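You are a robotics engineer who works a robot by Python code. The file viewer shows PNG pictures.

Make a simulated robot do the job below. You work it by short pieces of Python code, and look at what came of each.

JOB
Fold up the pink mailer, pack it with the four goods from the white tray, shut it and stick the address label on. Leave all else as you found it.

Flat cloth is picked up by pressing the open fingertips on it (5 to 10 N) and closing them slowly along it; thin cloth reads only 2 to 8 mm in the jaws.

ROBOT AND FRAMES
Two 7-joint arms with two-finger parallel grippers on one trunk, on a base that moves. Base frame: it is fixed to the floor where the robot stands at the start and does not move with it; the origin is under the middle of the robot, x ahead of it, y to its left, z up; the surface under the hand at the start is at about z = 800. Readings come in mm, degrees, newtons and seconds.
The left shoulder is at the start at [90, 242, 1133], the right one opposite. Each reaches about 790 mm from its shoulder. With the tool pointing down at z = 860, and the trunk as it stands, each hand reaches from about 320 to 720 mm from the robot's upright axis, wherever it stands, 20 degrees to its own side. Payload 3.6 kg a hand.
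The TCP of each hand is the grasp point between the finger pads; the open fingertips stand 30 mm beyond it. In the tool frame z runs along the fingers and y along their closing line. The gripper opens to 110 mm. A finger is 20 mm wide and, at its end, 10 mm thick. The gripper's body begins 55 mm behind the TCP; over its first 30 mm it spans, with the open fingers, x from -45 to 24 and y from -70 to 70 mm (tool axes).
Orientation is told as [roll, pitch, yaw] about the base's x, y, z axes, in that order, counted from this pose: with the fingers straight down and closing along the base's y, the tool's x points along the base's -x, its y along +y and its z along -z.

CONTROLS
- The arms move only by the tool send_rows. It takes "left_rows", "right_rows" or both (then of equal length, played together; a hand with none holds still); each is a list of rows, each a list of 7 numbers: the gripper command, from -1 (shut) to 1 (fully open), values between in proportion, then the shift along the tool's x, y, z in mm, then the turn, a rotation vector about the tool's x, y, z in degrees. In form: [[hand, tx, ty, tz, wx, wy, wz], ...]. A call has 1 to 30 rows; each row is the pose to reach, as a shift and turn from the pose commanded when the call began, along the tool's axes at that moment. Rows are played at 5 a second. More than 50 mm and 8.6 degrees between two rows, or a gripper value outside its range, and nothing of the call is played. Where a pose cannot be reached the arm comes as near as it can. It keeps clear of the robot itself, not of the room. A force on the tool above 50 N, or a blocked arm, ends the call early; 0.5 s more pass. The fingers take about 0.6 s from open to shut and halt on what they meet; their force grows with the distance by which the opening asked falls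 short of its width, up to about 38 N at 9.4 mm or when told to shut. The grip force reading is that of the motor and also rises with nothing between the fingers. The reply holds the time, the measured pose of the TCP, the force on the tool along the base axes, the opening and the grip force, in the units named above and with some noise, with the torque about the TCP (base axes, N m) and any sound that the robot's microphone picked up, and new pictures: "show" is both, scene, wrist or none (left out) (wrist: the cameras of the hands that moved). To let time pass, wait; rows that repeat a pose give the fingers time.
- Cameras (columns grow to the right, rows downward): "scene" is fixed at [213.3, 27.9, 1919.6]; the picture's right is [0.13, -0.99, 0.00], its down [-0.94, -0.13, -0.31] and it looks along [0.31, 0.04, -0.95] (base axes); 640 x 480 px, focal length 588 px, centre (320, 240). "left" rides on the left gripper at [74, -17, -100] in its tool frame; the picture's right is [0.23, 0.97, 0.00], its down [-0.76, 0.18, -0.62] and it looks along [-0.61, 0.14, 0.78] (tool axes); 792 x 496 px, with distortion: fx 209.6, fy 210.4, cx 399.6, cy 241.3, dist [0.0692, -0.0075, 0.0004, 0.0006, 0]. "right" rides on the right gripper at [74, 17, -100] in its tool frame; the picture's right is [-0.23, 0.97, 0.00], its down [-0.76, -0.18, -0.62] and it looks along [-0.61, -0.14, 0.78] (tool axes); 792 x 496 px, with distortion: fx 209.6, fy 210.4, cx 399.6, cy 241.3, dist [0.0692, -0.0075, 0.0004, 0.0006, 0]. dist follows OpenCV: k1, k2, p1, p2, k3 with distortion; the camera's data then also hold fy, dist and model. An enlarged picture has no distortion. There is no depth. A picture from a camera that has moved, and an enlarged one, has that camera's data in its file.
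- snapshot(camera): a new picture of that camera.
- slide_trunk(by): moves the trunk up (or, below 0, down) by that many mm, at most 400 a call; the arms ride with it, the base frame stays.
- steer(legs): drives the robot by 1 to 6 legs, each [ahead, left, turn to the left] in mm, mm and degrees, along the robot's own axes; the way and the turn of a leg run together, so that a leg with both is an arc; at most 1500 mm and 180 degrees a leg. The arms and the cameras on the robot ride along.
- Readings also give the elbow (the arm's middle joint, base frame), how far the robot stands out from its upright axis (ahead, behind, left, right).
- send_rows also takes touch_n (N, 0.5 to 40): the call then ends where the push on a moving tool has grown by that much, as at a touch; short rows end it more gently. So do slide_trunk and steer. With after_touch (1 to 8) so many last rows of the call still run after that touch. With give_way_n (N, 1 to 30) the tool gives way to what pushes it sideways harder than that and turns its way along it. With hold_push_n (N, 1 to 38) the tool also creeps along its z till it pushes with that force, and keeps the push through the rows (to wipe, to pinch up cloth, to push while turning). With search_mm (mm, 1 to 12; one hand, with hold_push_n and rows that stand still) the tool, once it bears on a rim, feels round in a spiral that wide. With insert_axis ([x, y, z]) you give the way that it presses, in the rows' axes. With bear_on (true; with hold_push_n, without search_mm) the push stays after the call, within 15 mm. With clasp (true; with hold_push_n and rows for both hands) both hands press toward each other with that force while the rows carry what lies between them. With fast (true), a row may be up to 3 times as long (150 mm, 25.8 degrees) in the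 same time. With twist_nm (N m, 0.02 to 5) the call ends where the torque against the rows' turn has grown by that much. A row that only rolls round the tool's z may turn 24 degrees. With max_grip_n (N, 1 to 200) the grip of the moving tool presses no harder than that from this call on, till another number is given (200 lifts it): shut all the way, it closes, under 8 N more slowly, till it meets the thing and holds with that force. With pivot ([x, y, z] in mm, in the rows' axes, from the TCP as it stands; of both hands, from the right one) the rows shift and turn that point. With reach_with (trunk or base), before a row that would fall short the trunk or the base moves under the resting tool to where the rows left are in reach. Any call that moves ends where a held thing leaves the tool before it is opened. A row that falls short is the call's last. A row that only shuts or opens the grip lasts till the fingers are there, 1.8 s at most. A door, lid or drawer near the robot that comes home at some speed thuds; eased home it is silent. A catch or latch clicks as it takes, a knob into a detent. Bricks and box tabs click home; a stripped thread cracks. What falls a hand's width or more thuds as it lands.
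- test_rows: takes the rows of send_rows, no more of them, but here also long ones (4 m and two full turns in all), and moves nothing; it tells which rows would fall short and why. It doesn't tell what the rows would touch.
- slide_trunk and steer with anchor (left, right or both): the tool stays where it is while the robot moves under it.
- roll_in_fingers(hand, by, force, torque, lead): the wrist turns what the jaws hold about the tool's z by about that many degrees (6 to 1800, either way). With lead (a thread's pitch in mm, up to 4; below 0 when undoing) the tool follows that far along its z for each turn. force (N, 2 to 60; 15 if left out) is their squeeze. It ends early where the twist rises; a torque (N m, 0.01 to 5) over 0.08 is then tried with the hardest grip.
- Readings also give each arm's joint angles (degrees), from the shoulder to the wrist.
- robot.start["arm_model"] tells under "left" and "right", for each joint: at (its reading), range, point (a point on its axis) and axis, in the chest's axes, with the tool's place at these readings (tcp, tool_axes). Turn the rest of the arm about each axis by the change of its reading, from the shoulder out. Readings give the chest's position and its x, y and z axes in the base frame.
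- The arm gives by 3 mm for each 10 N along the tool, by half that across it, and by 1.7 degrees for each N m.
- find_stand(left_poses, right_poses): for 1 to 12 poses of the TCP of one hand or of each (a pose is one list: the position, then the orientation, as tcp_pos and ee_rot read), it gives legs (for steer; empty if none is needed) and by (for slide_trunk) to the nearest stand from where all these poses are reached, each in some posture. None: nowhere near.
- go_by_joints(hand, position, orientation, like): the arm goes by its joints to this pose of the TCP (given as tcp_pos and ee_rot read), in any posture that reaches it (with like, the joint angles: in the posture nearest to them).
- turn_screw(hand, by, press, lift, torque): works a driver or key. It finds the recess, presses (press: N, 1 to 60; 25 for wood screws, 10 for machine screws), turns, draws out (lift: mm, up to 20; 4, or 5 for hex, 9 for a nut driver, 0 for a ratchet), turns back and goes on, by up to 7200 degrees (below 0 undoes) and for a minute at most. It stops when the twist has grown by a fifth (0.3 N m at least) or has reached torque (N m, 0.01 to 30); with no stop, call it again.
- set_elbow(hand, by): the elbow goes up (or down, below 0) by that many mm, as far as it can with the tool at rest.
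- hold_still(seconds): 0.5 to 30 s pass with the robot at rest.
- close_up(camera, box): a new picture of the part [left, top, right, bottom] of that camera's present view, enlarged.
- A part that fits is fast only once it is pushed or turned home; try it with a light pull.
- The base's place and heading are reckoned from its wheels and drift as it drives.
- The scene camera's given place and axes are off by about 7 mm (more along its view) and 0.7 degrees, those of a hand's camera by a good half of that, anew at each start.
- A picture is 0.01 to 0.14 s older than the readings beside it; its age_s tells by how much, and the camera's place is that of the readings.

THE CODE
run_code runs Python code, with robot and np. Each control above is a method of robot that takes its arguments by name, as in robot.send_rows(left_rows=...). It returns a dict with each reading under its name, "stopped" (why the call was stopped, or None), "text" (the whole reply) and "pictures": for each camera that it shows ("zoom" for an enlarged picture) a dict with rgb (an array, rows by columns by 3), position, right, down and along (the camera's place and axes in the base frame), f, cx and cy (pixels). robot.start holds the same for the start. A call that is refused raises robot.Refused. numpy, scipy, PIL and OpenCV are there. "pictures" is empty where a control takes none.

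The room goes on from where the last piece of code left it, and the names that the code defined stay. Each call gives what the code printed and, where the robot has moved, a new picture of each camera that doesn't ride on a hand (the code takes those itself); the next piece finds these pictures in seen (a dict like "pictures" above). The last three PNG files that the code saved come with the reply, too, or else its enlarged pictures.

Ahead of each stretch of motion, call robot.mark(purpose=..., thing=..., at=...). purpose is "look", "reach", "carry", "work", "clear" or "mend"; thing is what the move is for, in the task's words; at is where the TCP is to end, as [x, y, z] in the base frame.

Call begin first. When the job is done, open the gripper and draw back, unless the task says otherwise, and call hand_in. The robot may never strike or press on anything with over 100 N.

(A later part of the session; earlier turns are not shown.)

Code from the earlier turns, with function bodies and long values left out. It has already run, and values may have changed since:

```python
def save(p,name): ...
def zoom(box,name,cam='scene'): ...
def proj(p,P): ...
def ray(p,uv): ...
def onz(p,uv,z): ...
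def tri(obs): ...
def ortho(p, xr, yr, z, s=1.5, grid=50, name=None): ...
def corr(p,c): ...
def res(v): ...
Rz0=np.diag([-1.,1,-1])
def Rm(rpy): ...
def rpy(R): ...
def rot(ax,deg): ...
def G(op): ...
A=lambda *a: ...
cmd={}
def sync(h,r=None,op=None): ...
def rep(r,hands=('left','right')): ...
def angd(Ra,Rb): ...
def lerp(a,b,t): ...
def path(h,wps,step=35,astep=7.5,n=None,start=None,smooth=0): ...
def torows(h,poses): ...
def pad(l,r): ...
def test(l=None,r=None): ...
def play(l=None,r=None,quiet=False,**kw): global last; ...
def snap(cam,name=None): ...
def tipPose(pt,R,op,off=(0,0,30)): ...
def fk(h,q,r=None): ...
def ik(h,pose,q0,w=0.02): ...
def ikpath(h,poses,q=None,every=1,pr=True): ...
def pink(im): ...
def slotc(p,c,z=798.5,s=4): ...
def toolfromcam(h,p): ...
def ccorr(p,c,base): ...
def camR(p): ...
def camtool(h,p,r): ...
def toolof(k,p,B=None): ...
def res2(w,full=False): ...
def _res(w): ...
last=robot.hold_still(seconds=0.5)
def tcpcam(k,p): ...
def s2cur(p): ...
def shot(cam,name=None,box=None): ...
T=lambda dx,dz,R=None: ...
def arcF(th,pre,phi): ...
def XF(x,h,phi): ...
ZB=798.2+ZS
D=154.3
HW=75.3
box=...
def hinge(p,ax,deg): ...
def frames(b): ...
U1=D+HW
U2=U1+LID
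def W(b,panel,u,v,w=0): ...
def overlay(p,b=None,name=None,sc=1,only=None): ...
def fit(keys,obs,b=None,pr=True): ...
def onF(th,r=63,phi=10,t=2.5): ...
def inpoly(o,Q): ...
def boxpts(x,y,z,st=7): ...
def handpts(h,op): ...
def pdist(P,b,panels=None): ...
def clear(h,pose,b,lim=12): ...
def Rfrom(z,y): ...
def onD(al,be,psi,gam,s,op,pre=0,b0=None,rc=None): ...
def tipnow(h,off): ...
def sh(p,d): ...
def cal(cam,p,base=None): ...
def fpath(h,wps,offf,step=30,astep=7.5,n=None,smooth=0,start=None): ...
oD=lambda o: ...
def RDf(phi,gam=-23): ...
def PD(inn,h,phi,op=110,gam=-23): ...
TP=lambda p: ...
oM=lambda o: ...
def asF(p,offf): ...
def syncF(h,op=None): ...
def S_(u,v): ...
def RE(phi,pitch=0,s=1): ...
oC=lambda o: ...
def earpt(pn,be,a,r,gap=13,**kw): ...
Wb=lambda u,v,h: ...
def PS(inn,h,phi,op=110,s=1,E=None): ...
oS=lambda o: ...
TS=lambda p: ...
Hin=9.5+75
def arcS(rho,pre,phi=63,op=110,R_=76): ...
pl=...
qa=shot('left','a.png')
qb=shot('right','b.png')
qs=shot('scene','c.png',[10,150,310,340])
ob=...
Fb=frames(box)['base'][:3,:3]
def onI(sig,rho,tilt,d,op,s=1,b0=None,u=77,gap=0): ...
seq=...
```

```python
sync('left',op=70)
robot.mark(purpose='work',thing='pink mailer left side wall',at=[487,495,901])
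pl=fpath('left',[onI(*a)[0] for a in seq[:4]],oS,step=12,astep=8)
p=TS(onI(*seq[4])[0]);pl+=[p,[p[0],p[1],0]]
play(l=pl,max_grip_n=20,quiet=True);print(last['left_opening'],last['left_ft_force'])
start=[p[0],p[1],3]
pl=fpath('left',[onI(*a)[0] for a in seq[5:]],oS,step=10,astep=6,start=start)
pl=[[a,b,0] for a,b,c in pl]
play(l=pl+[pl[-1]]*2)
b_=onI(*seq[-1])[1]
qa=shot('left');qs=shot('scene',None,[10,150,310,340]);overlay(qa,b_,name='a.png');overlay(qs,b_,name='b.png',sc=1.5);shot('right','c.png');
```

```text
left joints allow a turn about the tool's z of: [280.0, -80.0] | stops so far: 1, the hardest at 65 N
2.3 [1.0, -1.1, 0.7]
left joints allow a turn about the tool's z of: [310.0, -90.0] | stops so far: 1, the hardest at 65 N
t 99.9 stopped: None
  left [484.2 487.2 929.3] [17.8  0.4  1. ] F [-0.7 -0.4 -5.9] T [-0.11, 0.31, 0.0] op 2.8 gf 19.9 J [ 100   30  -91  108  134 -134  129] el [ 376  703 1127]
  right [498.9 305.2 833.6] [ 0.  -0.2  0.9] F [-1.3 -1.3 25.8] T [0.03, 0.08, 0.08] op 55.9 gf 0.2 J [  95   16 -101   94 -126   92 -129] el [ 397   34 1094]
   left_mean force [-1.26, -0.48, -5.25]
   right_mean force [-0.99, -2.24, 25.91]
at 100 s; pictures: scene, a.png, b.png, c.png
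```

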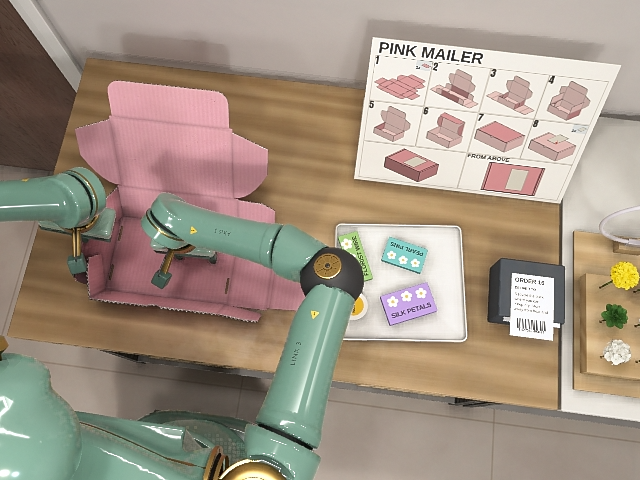

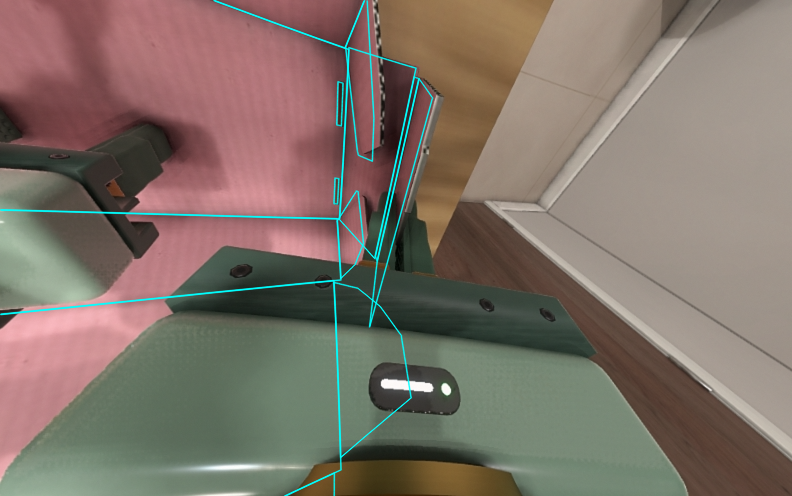

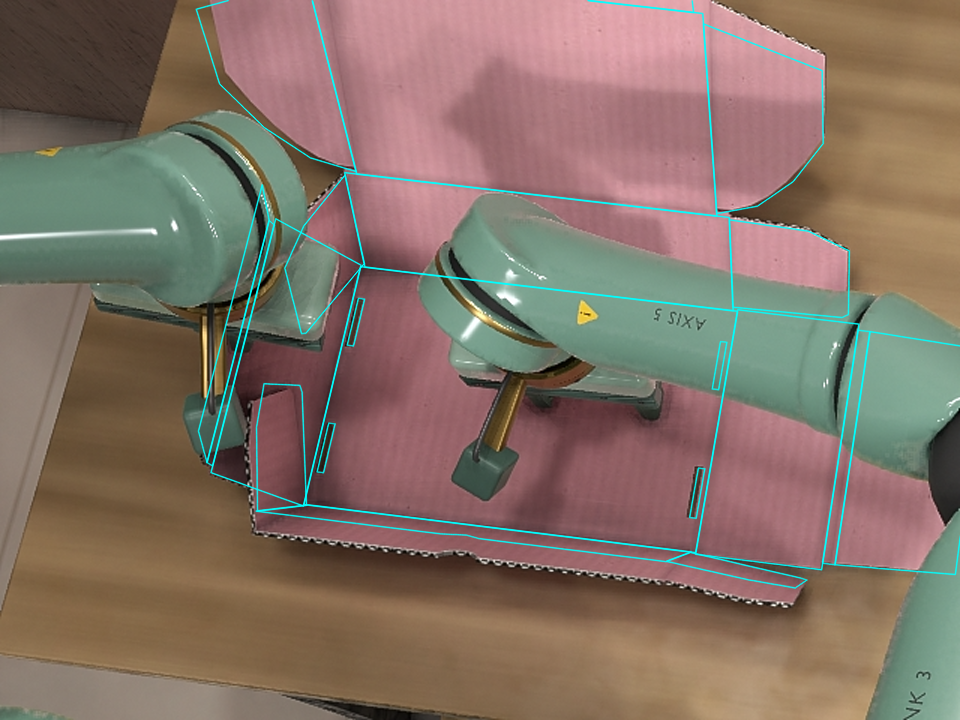

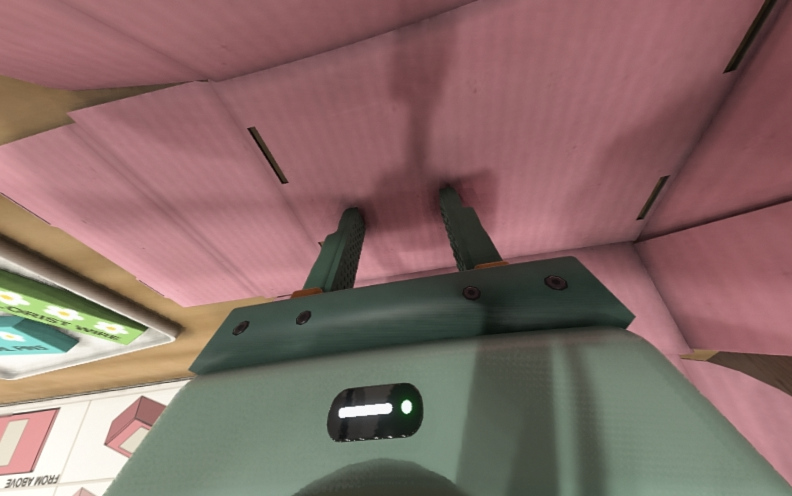

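```python
box.update(sL=67,rL=20,iL=21,eFL=80,eBL=80,F=63,B=57)
qs2=shot('scene',None,[40,70,320,340])
def S_(u,v): return (qs,(u/1.5,v/1.5))
ob=[(*S_(400,547),'F',(-HW,0,-1.5),(-HW,100,-1.5)),(*S_(650,580),'F',(-HW,0,-1.5),(-HW,100,-1.5)),(*S_(719,210),'lid',U1,-110),(*S_(825,55),'dR',U1+120,-175),(*S_(247,402),'eFL',-58,190,-1.5)]
fit(['F','B','lid','eFL'],ob)
overlay(qs2,name='a.png',sc=1.6)
def onDf(s,camlow,al,be,psi,gam,dep,op,rc=163,b0=None,lid=None):
    "rear pad on the outer face of a dust flap; s=+1 left flap, -1 right; camlow: camera toward the hinge"
    n='dL' if s>0 else 'dR'; b=dict(b0 or box,B=al);b[n]=be
    if lid is not None: b['lid']=lid
    F_=frames(b)[n];e1,d,m=F_[:3,0],F_[:3,1]*s,F_[:3,2]
    c=W(b,n,D+rc,s*175,-3);ps,g=np.radians([psi,gam])
    a=np.cos(ps)*d+np.sin(ps)*m;nrm=-np.sin(ps)*d+np.cos(ps)*m
    w_=np.cos(g)*a+np.sin(g)*e1;k=s*(1 if camlow else -1);R=Rfrom(-w_,-nrm*k)
    return tipPose(c-a*dep,R,op,(0,k*op/2,31)),b
sq=[(54,0,20,0,-15,60),(55,0,15,0,35,45),(62,0,8,5,55,25),(75,0,3,10,70,12),(87,0,0,15,76,8)]
for camlow in(True,False):
    ps=[onDf(-1,camlow,*a,rc=168) for a in sq]
    c=cmd['right']
    app=path('right',[[c[0]+A(0,-10,60),c[1],56],[A(500,130,950),rot('x',25)@Rm([0,0,0 if camlow else -90]),56],ps[0][0]])
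    print(camlow); q=ikpath('right',app,every=100)[-1]; ikpath('right',[p for p,b in ps],q)
    for a,(p,b) in zip(sq,ps): print(a,p[0],clear('right',p,b))
    test(app[::2]+[p for p,b in ps])
```

```text
{'F': 67.0, 'B': 55.7, 'lid': 4.5, 'eFL': 77.1} max res 1.6
True
0 [  97   15 -100   89 -122   94 -134] err 0.0 el [ 396   36 1106] 
16 [  64   44  -52   72  -59   64 -249] err 0.0 el [ 292 -108 1003] LIMIT [7]
0 [  64   44  -52   72  -59   64 -249] err 0.0 el [ 292 -108 1003] LIMIT [7]
1 [  67   34  -53   62  -59   70 -256] err 0.0 el [322 -66 995] LIMIT [7]
2 [  70   31  -56   56  -62   80 -268] err 0.0 el [ 338  -48 1005] LIMIT [7]
3 [  69   34  -56   67  -64   79 -274] err 0.0 el [ 328  -65 1006] LIMIT [7]
4 [  67   40  -55   81  -68   73 -276] err 0.0 el [ 310  -91 1007] LIMIT [7]
(54, 0, 20, 0, -15, 60) [625.9 143.3 962. ] 
(55, 0, 15, 0, 35, 45) [642.5 186.2 951.3] f-/dR 0
(62, 0, 8, 5, 55, 25) [635.2 202.  957.1] f-/dR 0
(75, 0, 3, 10, 70, 12) [603.6 215.8 970.1] f+/lid 5, f+/dR 6, f-/lid 3, f-/dR 0
(87, 0, 0, 15, 76, 8) [567.4 221.7 976.6] body/dR 6, f+/lid 5, f+/dR 5, f-/lid 0, f-/dR 0
left hand would fall short: row 1, 2, 3, 4, 5, 6, 7, 8, 9, 10, 11, 12, 13, 14 (row 1: the arm would meet the other arm; short by 140.0 mm and 13.0 degrees; no clear posture reaches the last pose from here; it does with the base 212.0 mm ahead and -212.0 to the left; with reach_with the robot looks for a place from which the rows are in reach)
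False
0 [  97   15 -100   89 -122   94 -134] err 0.0 el [ 396   36 1106] 
23 [ 61  42 -46  72 -65  67 -67] err 0.0 el [ 291 -102  992] 
0 [ 61  42 -46  72 -65  67 -67] err 0.0 el [ 291 -102  992] 
1 [ 64  33 -48  62 -65  72 -74] err 0.0 el [320 -60 986] 
2 [ 68  30 -51  56 -67  82 -87] err 0.0 el [337 -43 998] 
3 [ 67  33 -51  67 -69  81 -93] err 0.0 el [327 -60 997] 
4 [ 65  38 -50  81 -73  75 -95] err 0.0 el [308 -85 996] 
(54, 0, 20, 0, -15, 60) [625.9 143.3 962. ] 
(55, 0, 15, 0, 35, 45) [642.5 186.2 951.3] f+/dR 0
(62, 0, 8, 5, 55, 25) [635.2 202.  957.1] f+/dR 0
(75, 0, 3, 10, 70, 12) [603.6 215.8 970.1] f+/lid 3, f+/dR 0, f-/lid 5, f-/dR 6
(87, 0, 0, 15, 76, 8) [567.4 221.7 976.6] body/dR 6, f+/lid 0, f+/dR 0, f-/lid 5, f-/dR 5
left hand would fall short: row 1, 2, 3, 4, 5, 6, 7, 8, 9, 10, 11, 12, 13, 14, 15, 16, 17 (row 1: the arm would meet the other arm; short by 140.0 mm and 13.0 degrees; no clear posture reaches the last pose from here; it does with the base 212.0 mm ahead and -212.0 to the left; with reach_with the robot looks for a place from which the rows are in reach)
at 100 s; pictures: scene, a.png
```

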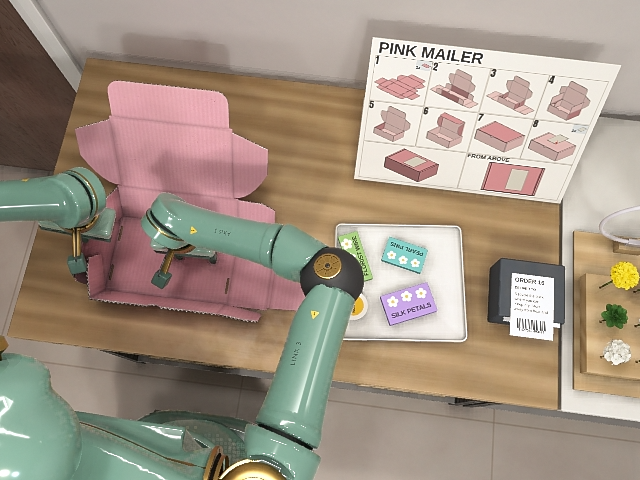

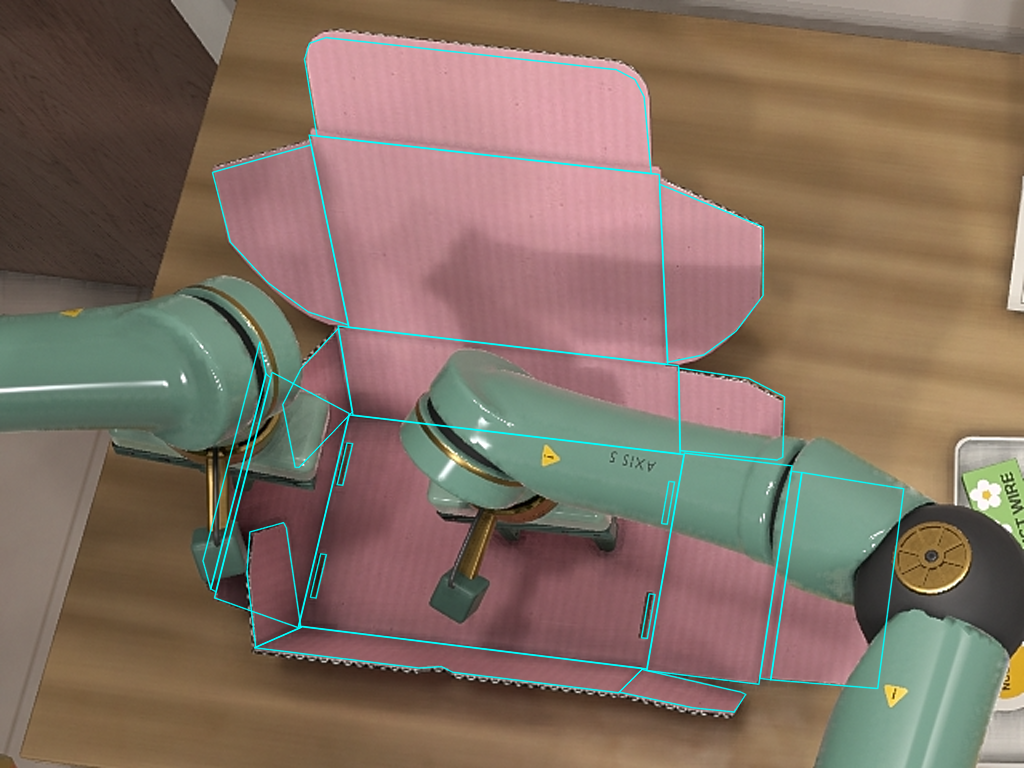

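```python
sq=[(55,0,18,0,-18,64),(56,0,14,0,30,50),(62,0,8,5,55,28),(75,0,3,10,68,14),(85,0,0,15,73,9)]
ps=[onDf(-1,False,*a,rc=166) for a in sq]
c=cmd['right']
app=[[c[0]+A(0,0,10),c[1],56]]
app+=path('right',[[c[0]+A(-3,-45,50),rot('x',4)@Rm([0,0,-12]),56],[A(505,135,940),rot('x',30)@Rm([0,0,-85]),60],sh(ps[0][0],(-12,-18,0)),ps[0][0]],astep=8.2,start=app[0],smooth=1)
print(len(app),[clear('right',p,box,15) for p in app[1:]])
def hh(pl_,pr__):
    a=np.vstack(list(handpts('left',pl_[2]).values()))[::3]@pl_[1].T+pl_[0];b=np.vstack(list(handpts('right',pr__[2]).values()))[::3]@pr__[1].T+pr__[0]
    from scipy.spatial import cKDTree
    return round(cKDTree(a).query(b)[0].min())
print([hh(cmd['left'],p) for p in app[:10]])
test(r=app[::2]+[p for p,b in ps]);
```

```text
21 ['', '', '', '', '', '', '', '', '', '', '', '', '', '', '', '', '', '', '', '']
[24, 49, 73, 98, 107, 113, 124, 138, 151, 166]
every row is in reach
at 100 s; pictures: scene
```

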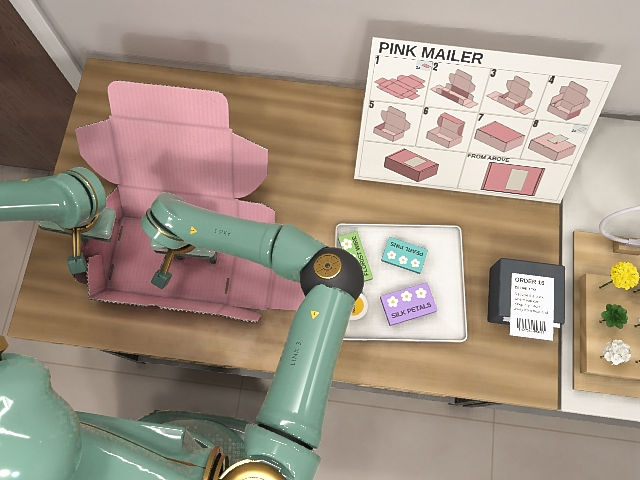

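```python
def back(p,g,k=1): return [p[0]+p[1][:,1]*g*k,p[1],p[2]]
pre=back(onDf(-1,False,55.7,0,16,0,-16,60,rc=166)[0],22)
print(clear('right',pre,box,30))
c=cmd['right'];cl=cmd['left']
app=[[c[0]+A(0,0,10),c[1],56]]
app+=path('right',[[c[0]+A(-3,-45,50),rot('x',4)@Rm([0,0,-12]),56],[A(505,135,940),rot('x',30)@Rm([0,0,-85]),60],sh(pre,(-15,-22,0)),pre],astep=8.2,start=app[0],smooth=1)
print(len(app),[clear('right',p,box,15) for p in app[1:]])
robot.mark(purpose='reach',thing='pink mailer lid (to hold the back wall upright)',at=[float(x) for x in pre[0]])
play([sh(cl,(0,0,-1.5))],app)
qb=shot('right');overlay(qb,name='a.png');print(pre[0])
```

```text
f+/dR 27
22 ['', '', '', '', '', '', '', '', '', '', '', '', '', '', '', '', '', '', '', '', '']
left joints allow a turn about the tool's z of: [310.0, -90.0] | right joints allow a turn about the tool's z of: [290.0, -90.0] | stops so far: 1, the hardest at 65 N
t 105.5 stopped: None
  left [485.4 486.3 928.3] [17.9  0.2  1. ] F [-0.7 -0.7 -1.4] T [-0.06, 0.1, -0.02] op 2.8 gf 19.4 J [ 100   30  -91  108  134 -134  129] el [ 376  703 1127]
  right [639.4 132.6 949.4] [ -73.5   60.2 -179.1] F [ 0.3 -0.2  1.1] T [-0.04, -0.01, 0.01] op 60.2 gf 0.1 J [ 62  44 -49  70 -58  71 -77] el [ 292 -108  996]
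[640.4 133.5 950.4]
at 106 s; pictures: scene, a.png
```

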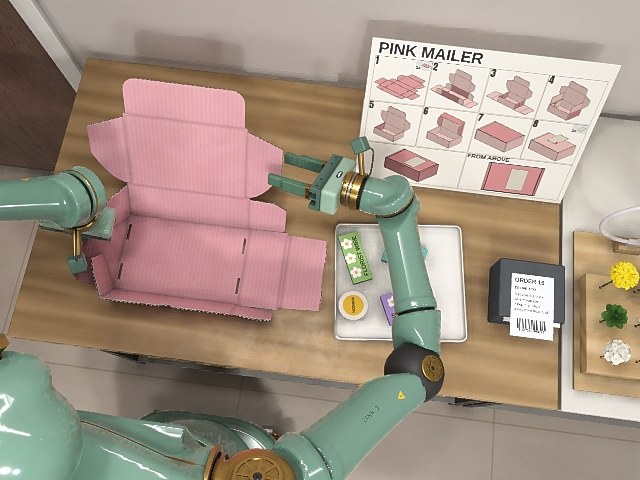

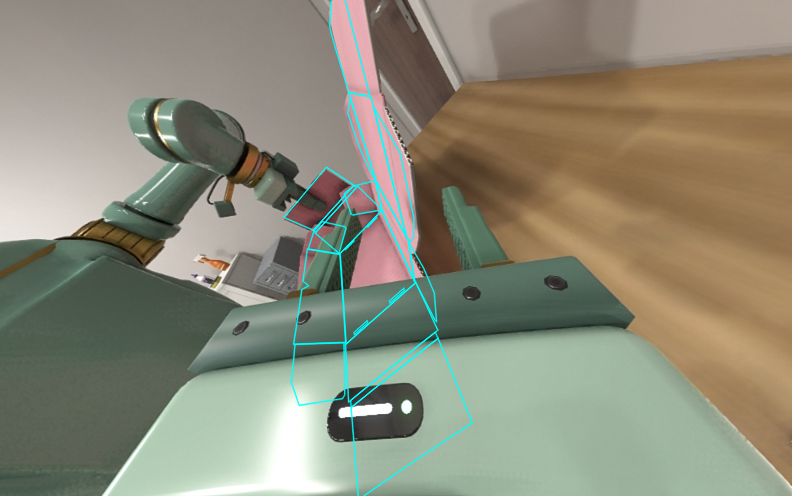

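```python
qs=shot('scene','a.png',[60,70,340,330]);qa=shot('left','b.png')
```

```text
at 106 s; pictures: a.png, b.png
```

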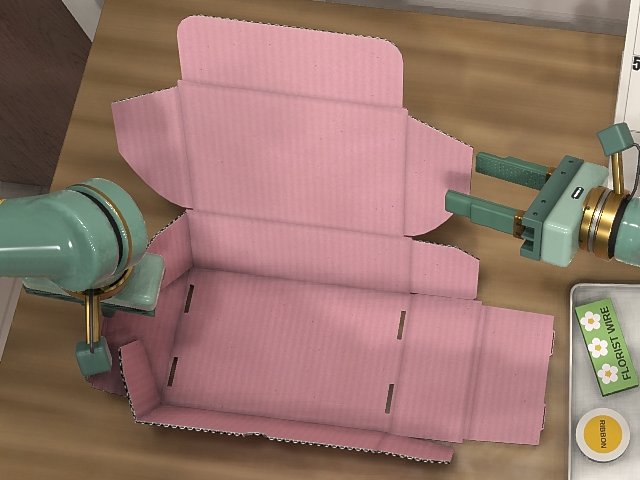

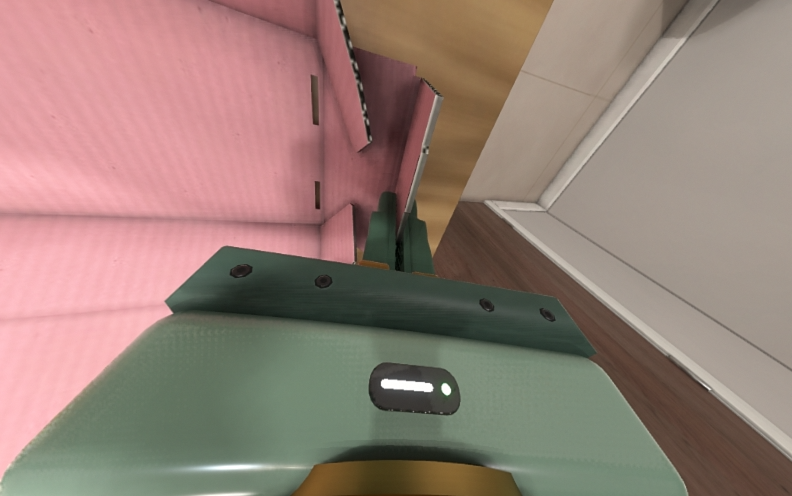

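```python
box.update(roll=0.,pitch=0.)
_fr0=frames
def frames(b):
    f=_fr0(b)
    if b.get('roll') or b.get('pitch'):
        M=f['base']@hinge([0,0,0],'x',b['roll'])@hinge([0,0,0],'y',b['pitch'])@np.linalg.inv(f['base']); f={k:M@T for k,T in f.items()}
    return f
ob=[(qs,(189,298),'base',117.9,115),(qs,(173,371),'base',36.3,115),(qs,(390,398),'base',36.3,-115),(qs,(402,325),'base',117.9,-115),(qa,(315,100),'base',36.3,115),(qa,(317,195),'base',117.9,115),
 (qs,(539,444),'iR',6,-277),(qs,(555,316),'iR',D-6,-277),(qa,(417,66),'sL',-1,197),(qa,(441,97),'iL',6,277,-1.5),
 (qs,(200,430),'F',(-HW,0,-1.5),(-HW,100,-1.5)),(qs,(380,451),'F',(-HW,0,-1.5),(-HW,100,-1.5)),
 (qs,(189,209),'lid',U1,110),(qs,(406,237),'lid',U1,-110),(qs,(406,109),'lid',U2,-110),(qs,(177,81),'lid',U2,110),(qs,(472,147),'dR',U1+120,-175),(qb,(410,163),'dR',U1+120,-175,-1.5),
 (qs,(119,348),'eFL',-58,190,-1.5),(qa,(370,143),'eFL',-58,190,-1.5),(qa,(353,205),'eBL',D+4,189,-1.5)]
fit(['x','y','z','yaw','roll','F','B','lid','eBL','eFL','sL','iL','sR'],ob)
overlay(qs,name='a.png',sc=1.5);overlay(qa,name='b.png');overlay(qb,name='c.png');
print(W(box,'base',77,120),W(box,'base',77,-120),W(box,'iR',77,-277),W(box,'iL',77,226.5,-1.5),tipnow('left',A(0,0,31)))
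```

```text
{'x': 413.3, 'y': 328.4, 'z': 811.0, 'yaw': 1.1, 'roll': 2.6, 'F': 65.8, 'B': 58.2, 'lid': 0.9, 'eBL': 68.3, 'eFL': 68.9, 'sL': 49.5, 'iL': 37.3, 'sR': 1.9} max res 3.7
[488.1 449.7 816.4] [492.6 210.  805.6] [495.5  53.  803.7] [487.3 493.6 905.3] [485.1 495.8 898.8]
at 106 s; pictures: a.png, b.png, c.png
```

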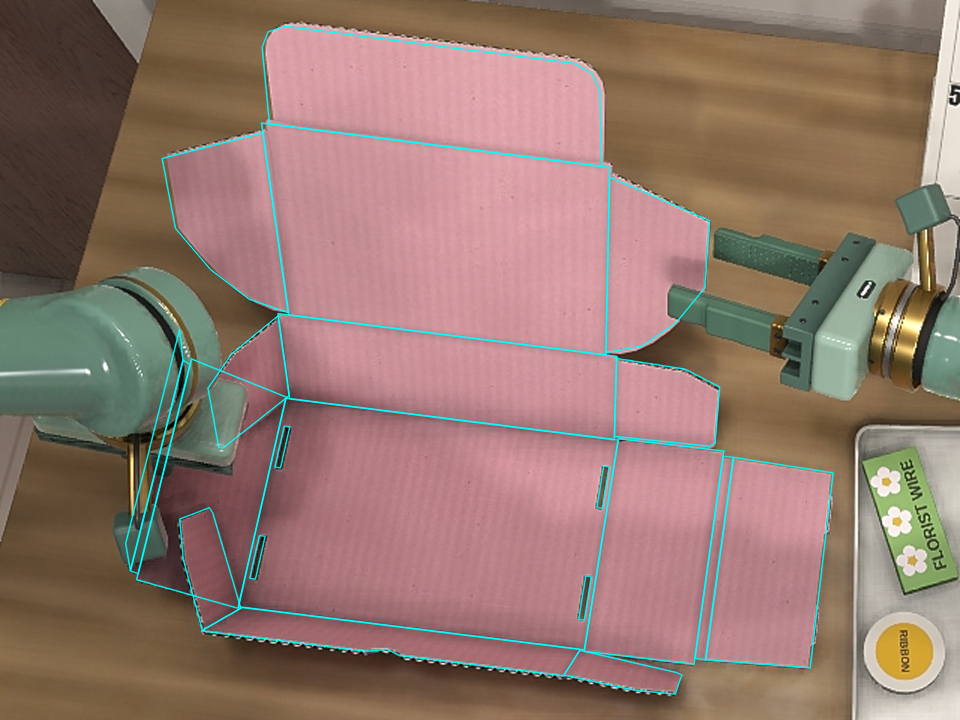

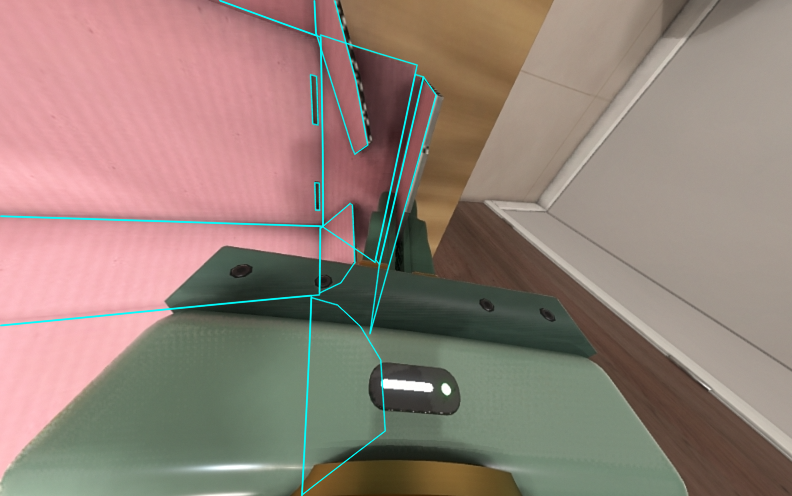

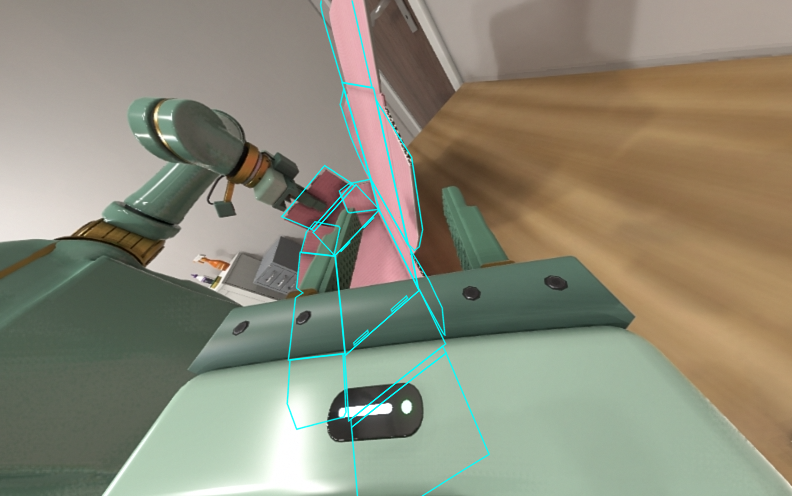

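```python
cl=cmd['left'];sync('right',op=60)
box.update(z=ZB,roll=0,y=363,sR=0,sL=51,rL=28,iL=29)
tgt=back(onDf(-1,False,58.5,0,13,0,32,48,rc=166)[0],12)
pr_=path('right',[sh(cmd['right'],(0,22,0)),tgt],n=7)
pl=path('left',[sh(cl,(0,12,-11)),sh(cl,(0,35,-14))],n=5)
robot.mark(purpose='work',thing='pink mailer back wall (hold upright)',at=[float(x) for x in tgt[0]])
play(pl,pr_)
qs=shot('scene',None,[50,70,330,330]);qa=shot('left');qb=shot('right')
overlay(qs,name='a.png',sc=1.5);overlay(qa,name='b.png');overlay(qb,name='c.png');
```

```text
left joints allow a turn about the tool's z of: [310.0, -80.0] | right joints allow a turn about the tool's z of: [290.0, -90.0] | stops so far: 1, the hardest at 65 N
t 107.4 stopped: None
  left [486.2 521.3 915.2] [17.9  0.2  1.1] F [ 0.2  0.6 -1. ] T [-0.03, 0.08, 0.02] op 2.8 gf 19.2 J [  96   35  -89  110  130 -135  126] el [ 359  733 1107]
  right [647.8 195.4 947.7] [ -77.3   59.8 -178.9] F [0.3 0.1 0.7] T [0.02, -0.02, 0.0] op 48.4 gf 0.0 J [ 65  36 -51  67 -60  70 -76] el [318 -72 988]
at 107 s; pictures: scene, a.png, b.png, c.png
```

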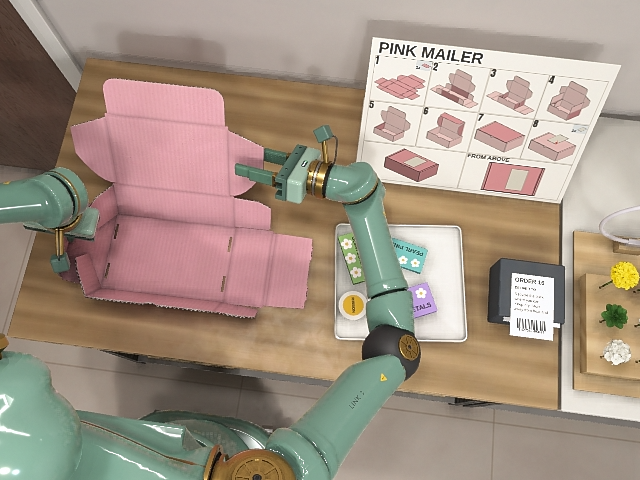

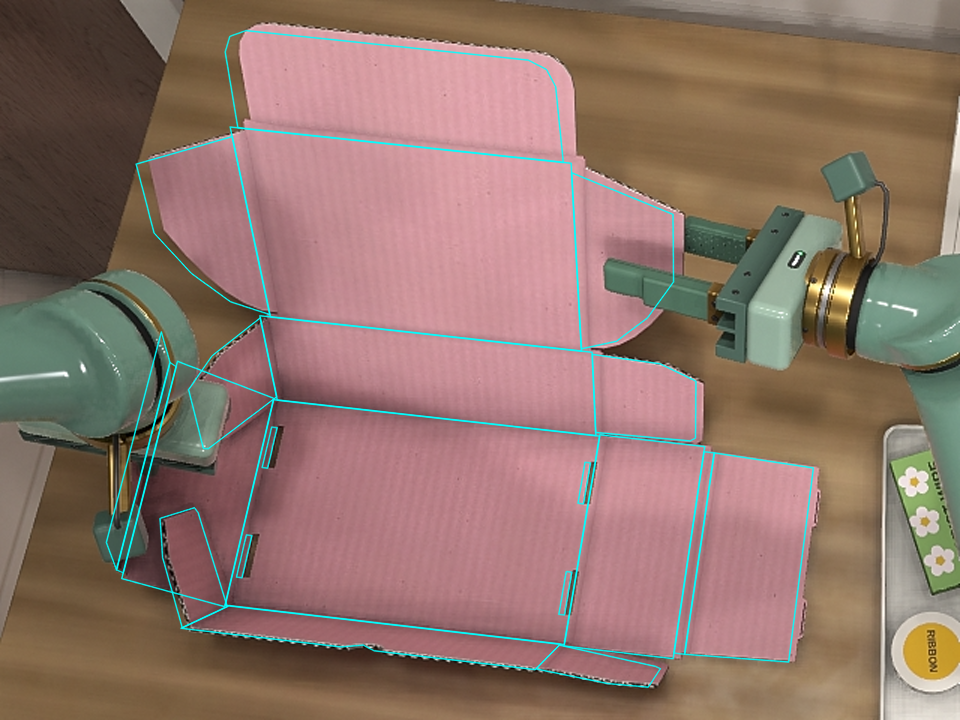

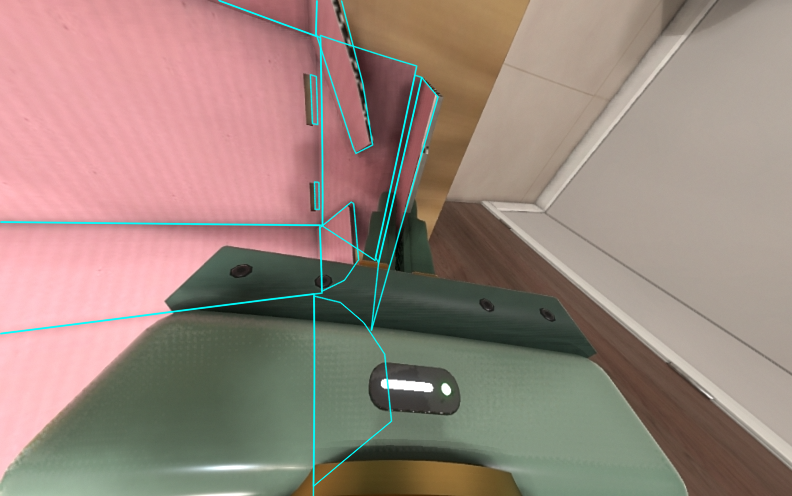

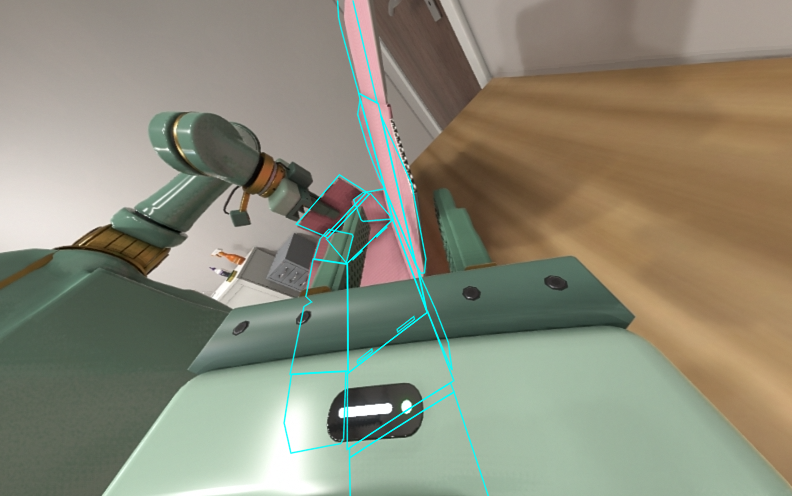

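```python
box.update(y=358.5,sL=47,rL=30,iL=31)
sync('right',op=48);cl=cmd['left']
sq=[(60,0,9,3,52,34),(68,0,5,7,64,20),(78,0,2,11,70,12),(87,0,0,14,73,9)]
oR=lambda o:A(0,-o/2,31)
pr_=fpath('right',[asF(onDf(-1,False,*a,rc=166,lid=2)[0],oR) for a in sq],oR,step=12,astep=6)
pl=path('left',[sh(cl,(0,0,-3))],n=4)
print([hh(pl[-1],p) for p in pr_[-1:]],clear('left',pl[-1],dict(box,B=88),25))
play(pl,pr_)
b_=dict(box,B=87,lid=2)
qs=shot('scene',None,[50,110,310,330]);qa=shot('left');qb=shot('right')
overlay(qs,b_,name='a.png',sc=1.5);overlay(qa,b_,name='b.png');overlay(qb,b_,name='c.png');
```

```text
[171] f+/rL 19, f+/iL -0, f-/eBL 22, f-/rL 19, f-/iL -0
left joints allow a turn about the tool's z of: [310.0, -80.0] | right joints allow a turn about the tool's z of: [320.0, -80.0] | stops so far: 1, the hardest at 65 N
t 109.4 stopped: None
  left [486.6 520.7 911.2] [17.9  0.2  1.1] F [ 0.  -0.4 -1. ] T [-0.04, 0.04, -0.11] op 2.8 gf 18.6 J [  95   36  -89  110  130 -135  126] el [ 360  734 1107]
  right [575.8 229.2 973.4] [ -4.9  76.  -93.7] F [ 0.3  0.2 -0.2] T [0.01, 0.02, -0.04] op 9.3 gf 0.4 J [ 66  41 -53  86 -68  71 -92] el [ 305  -95 1004]
at 109 s; pictures: scene, a.png, b.png, c.png
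```

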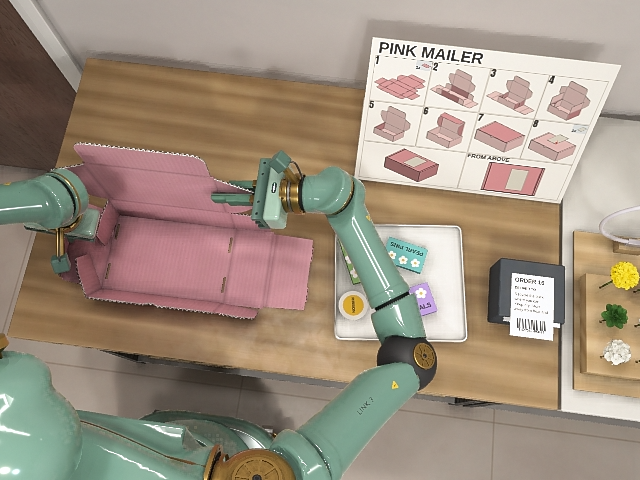

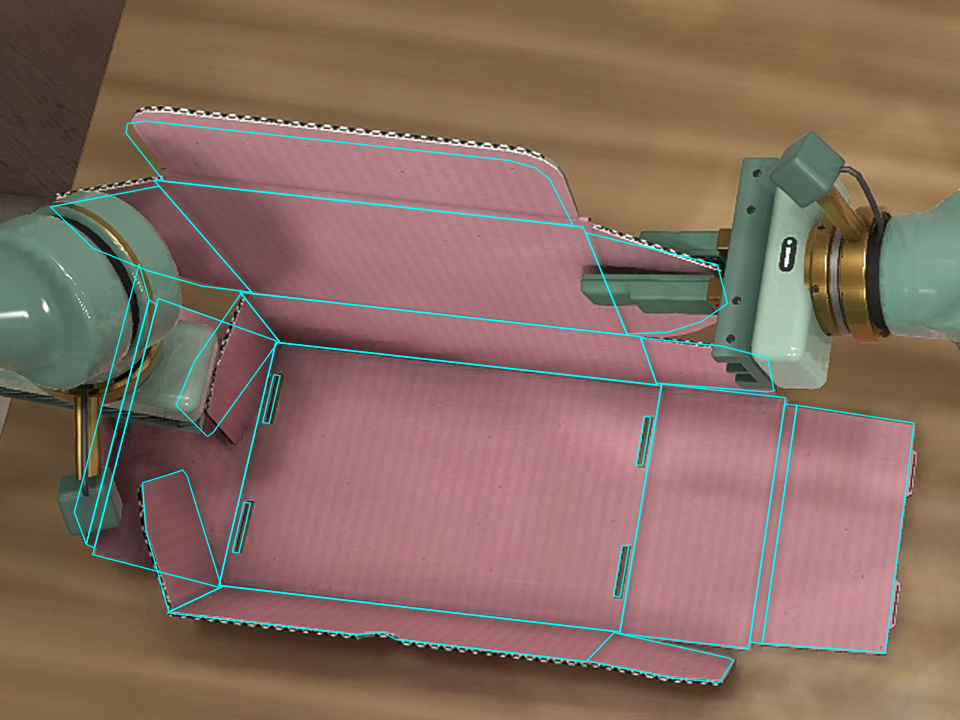

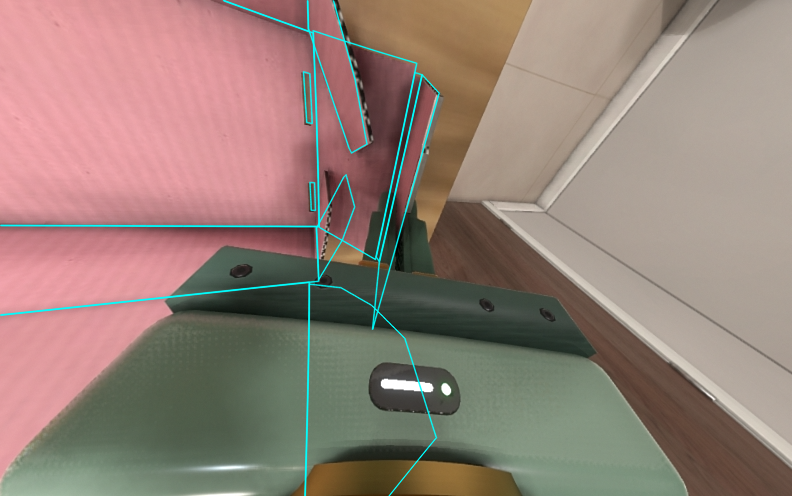

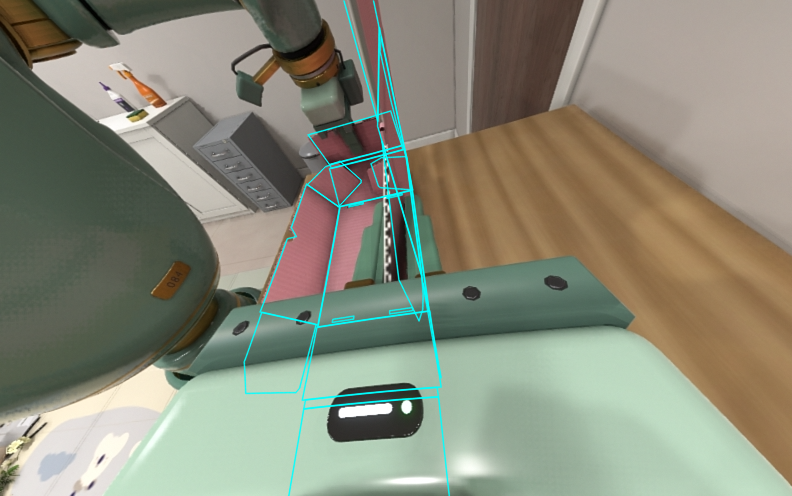

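```python
c=cmd['right'];play(r=[[c[0]+c[1]@A(0,0.8,0),c[1],0]],max_grip_n=32,quiet=True);print(last['right_opening'],last['right_ft_force'],last['right_ft_torque'])
box.update(B=87,lid=1,eBL=88)
Fb=frames(box)['base'][:3,:3]
def two(u_near,v_far,h_far,tilt,yawoff,op):
    "closing along u; far finger's inboard edge at v_far,h_far; near pad's tip edge at u_near"
    R=Fb@rot('z',-90+yawoff)@rot('x',tilt)@Rz0
    far=A(-10,op/2,31);near=A(0,-op/2,31)
    d=Fb.T@R@(far-near)
    return tipPose(W(box,'base',u_near+d[0],v_far,h_far),R,op,far)
def where(p):
    f=np.linalg.inv(frames(box)['base']);g=lambda o:np.round((f@np.r_[p[0]+p[1]@A(*o),1])[:3])
    return 'far',g((-10,p[2]/2,31)),g((10,p[2]/2,31)),'near',g((-10,-p[2]/2,31)),g((10,-p[2]/2,31))
for yo in(15,-15):
    print(yo,where(two(-48,172,92,26,yo,110)))
```

```text
right joints allow a turn about the tool's z of: [320.0, -80.0] | stops so far: 1, the hardest at 65 N
2.3 [-0.2, 1.5, 0.4] [-0.04, 0.07, -0.05]
15 ('far', array([ 50., 172.,  92.]), array([ 45., 191.,  92.]), 'near', array([-45., 146.,  44.]), array([-51., 166.,  44.]))
-15 ('far', array([ 45., 172.,  92.]), array([ 50., 191.,  92.]), 'near', array([-51., 198.,  44.]), array([-45., 217.,  44.]))
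at 110 s; pictures: scene
```

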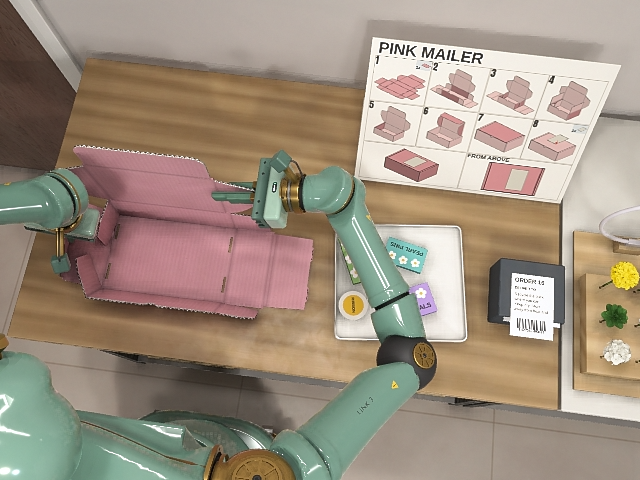

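```python
sync('left',op=3);c=cmd['left'];w_=-c[1][:,2]
g0=two(-48,186,94,26,15,110)
wp=[[c[0]+w_*8,c[1],30],[c[0]+w_*62,c[1],36],[Wb(35,175,190),Fb@rot('z',-40)@rot('x',12)@Rz0,80],sh(g0,(0,6,45)),g0]
pl=path('left',wp,astep=8.2,smooth=1)
print(len(pl));
for p in pl: print(p[0],clear('left',p,box,12))
def pushpose(sig,rho,d,un,tilt,yo,op,F_=65):
    b=dict(box,sL=sig,rL=rho/2,iL=rho/2,F=F_,eFL=max(68,90-(90-sig)*.4))
    q=np.linalg.inv(frames(b)['base'])@np.r_[W(b,'iL',60,204.5+d,-3),1]
    v=q[1] if sig+rho<=180 else q[1]-20*min(1,(sig+rho-180)/5)
    return two(un,v,q[2],tilt,yo,op),b
sq=[(47,60,33,-48,26,15,110,65),(60,62,33,-47,26,15,110,65),(72,64,34,-45,26,15,110,65),(74,64,34,-25,26,15,110,70),(76,64,34,-6,26,15,110,87),(90,66,38,-5,25,12,108,87)]
for a in sq:
    p,b=pushpose(*a);print(a,where(p),clear('left',p,b,8))
test(pl[::2]+[pushpose(*a)[0] for a in sq]);
```

```text
14
[486.7 514.2 931.4] 
[485.8 507.9 954.4] 
[481.5 506.9 970.3] 
[474.3 511.5 976.7] 
[466.4 517.7 980.5] 
[458.4 523.8 984.3] 
[450.3 529.6 987. ] 
[441.6 534.  985.3] f-/iL 12
[432.1 536.7 978. ] f-/iL 6
[422.2 538.6 968.4] 
[412.4 540.5 958.9] 
[403.5 541.8 947. ] 
[398.1 540.9 927.3] 
[396.6 537.6 898.5] 
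(47, 60, 33, -48, 26, 15, 110, 65) ('far', array([ 50., 168.,  96.]), array([ 45., 187.,  96.]), 'near', array([-45., 142.,  48.]), array([-51., 161.,  48.])) f+/iL -0
(60, 62, 33, -47, 26, 15, 110, 65) ('far', array([ 51., 144., 103.]), array([ 46., 163., 103.]), 'near', array([-44., 118.,  55.]), array([-50., 137.,  55.])) f+/iL 0
(72, 64, 34, -45, 26, 15, 110, 65) ('far', array([ 53., 120., 106.]), array([ 48., 139., 106.]), 'near', array([-42.,  94.,  58.]), array([-48., 114.,  58.])) f+/iL 0
(74, 64, 34, -25, 26, 15, 110, 70) ('far', array([ 73., 116., 106.]), array([ 68., 135., 106.]), 'near', array([-22.,  91.,  58.]), array([-28., 110.,  58.])) f+/iL 0, f-/F -1
(76, 64, 34, -6, 26, 15, 110, 87) ('far', array([ 92., 112., 106.]), array([ 87., 132., 106.]), 'near', array([-3., 87., 57.]), array([ -9., 106.,  57.])) f+/iL 0, f-/F -1
(90, 66, 38, -5, 25, 12, 108, 87) ('far', array([ 93.,  83., 101.]), array([ 89., 102., 101.]), 'near', array([-3., 62., 56.]), array([-7., 82., 56.])) f+/iL 0, f-/F -1
left hand would fall short: row 7 (row 7: joint 4 at its end (1 is at the shoulder); short by 9.0 mm and 3.0 degrees; another posture of the arm reaches the last pose; with reach_with the robot looks for a place from which the rows are in reach)
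at 110 s; pictures: scene
```

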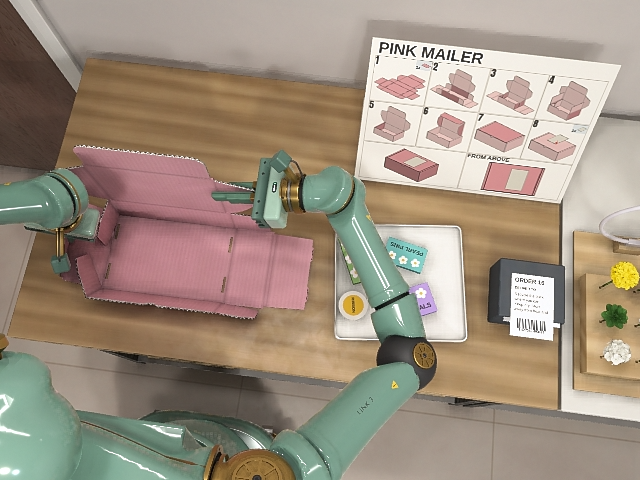

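```python
g0=two(-36,186,96,22,15,110)
wp=[[c[0]+w_*8,c[1],30],[c[0]+w_*66,c[1],36],[Wb(45,178,198),Fb@rot('z',-40)@rot('x',6)@Rz0,80],two(-28,194,145,15,15,110),g0]
pl=path('left',wp,astep=8.2,smooth=1)
print([clear('left',p,box,12) for p in pl])
t=test(pl+[two(-42,168,97,24,15,110)]+[pushpose(*a)[0] for a in sq[1:]])
if t.get('every row is in reach') is not None:
    robot.mark(purpose='reach',thing='pink mailer left side wall',at=[float(x) for x in g0[0]])
    play(l=pl)
    qs=shot('scene',None,[50,110,310,330]);qa=shot('left');qb=shot('right')
    overlay(qs,name='a.png',sc=1.5);overlay(qa,name='b.png');overlay(qb,name='c.png');
```

```text
['', '', '', '', '', '', '', '', '', 'f-/iL 9', '', '', '', '']
every row is in reach
left joints allow a turn about the tool's z of: [230.0, -120.0] | stops so far: 1, the hardest at 65 N
t 113.3 stopped: None
  left [411.  540.5 905.6] [ 21.9  -0.2 -74.3] F [-0.4 -0.5 -0.6] T [0.02, -0.01, -0.02] op 108.8 gf 0.2 J [  64   50  -62  145  106 -142   60] el [ 276  796 1008]
  right [575.9 229.1 973.9] [ -5.4  76.1 -94.2] F [ 0.1 -0.2  0.7] T [-0.04, 0.07, -0.06] op 2.3 gf 33.7 J [ 66  41 -53  86 -68  71 -92] el [ 306  -95 1001]
at 113 s; pictures: scene, a.png, b.png, c.png
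```

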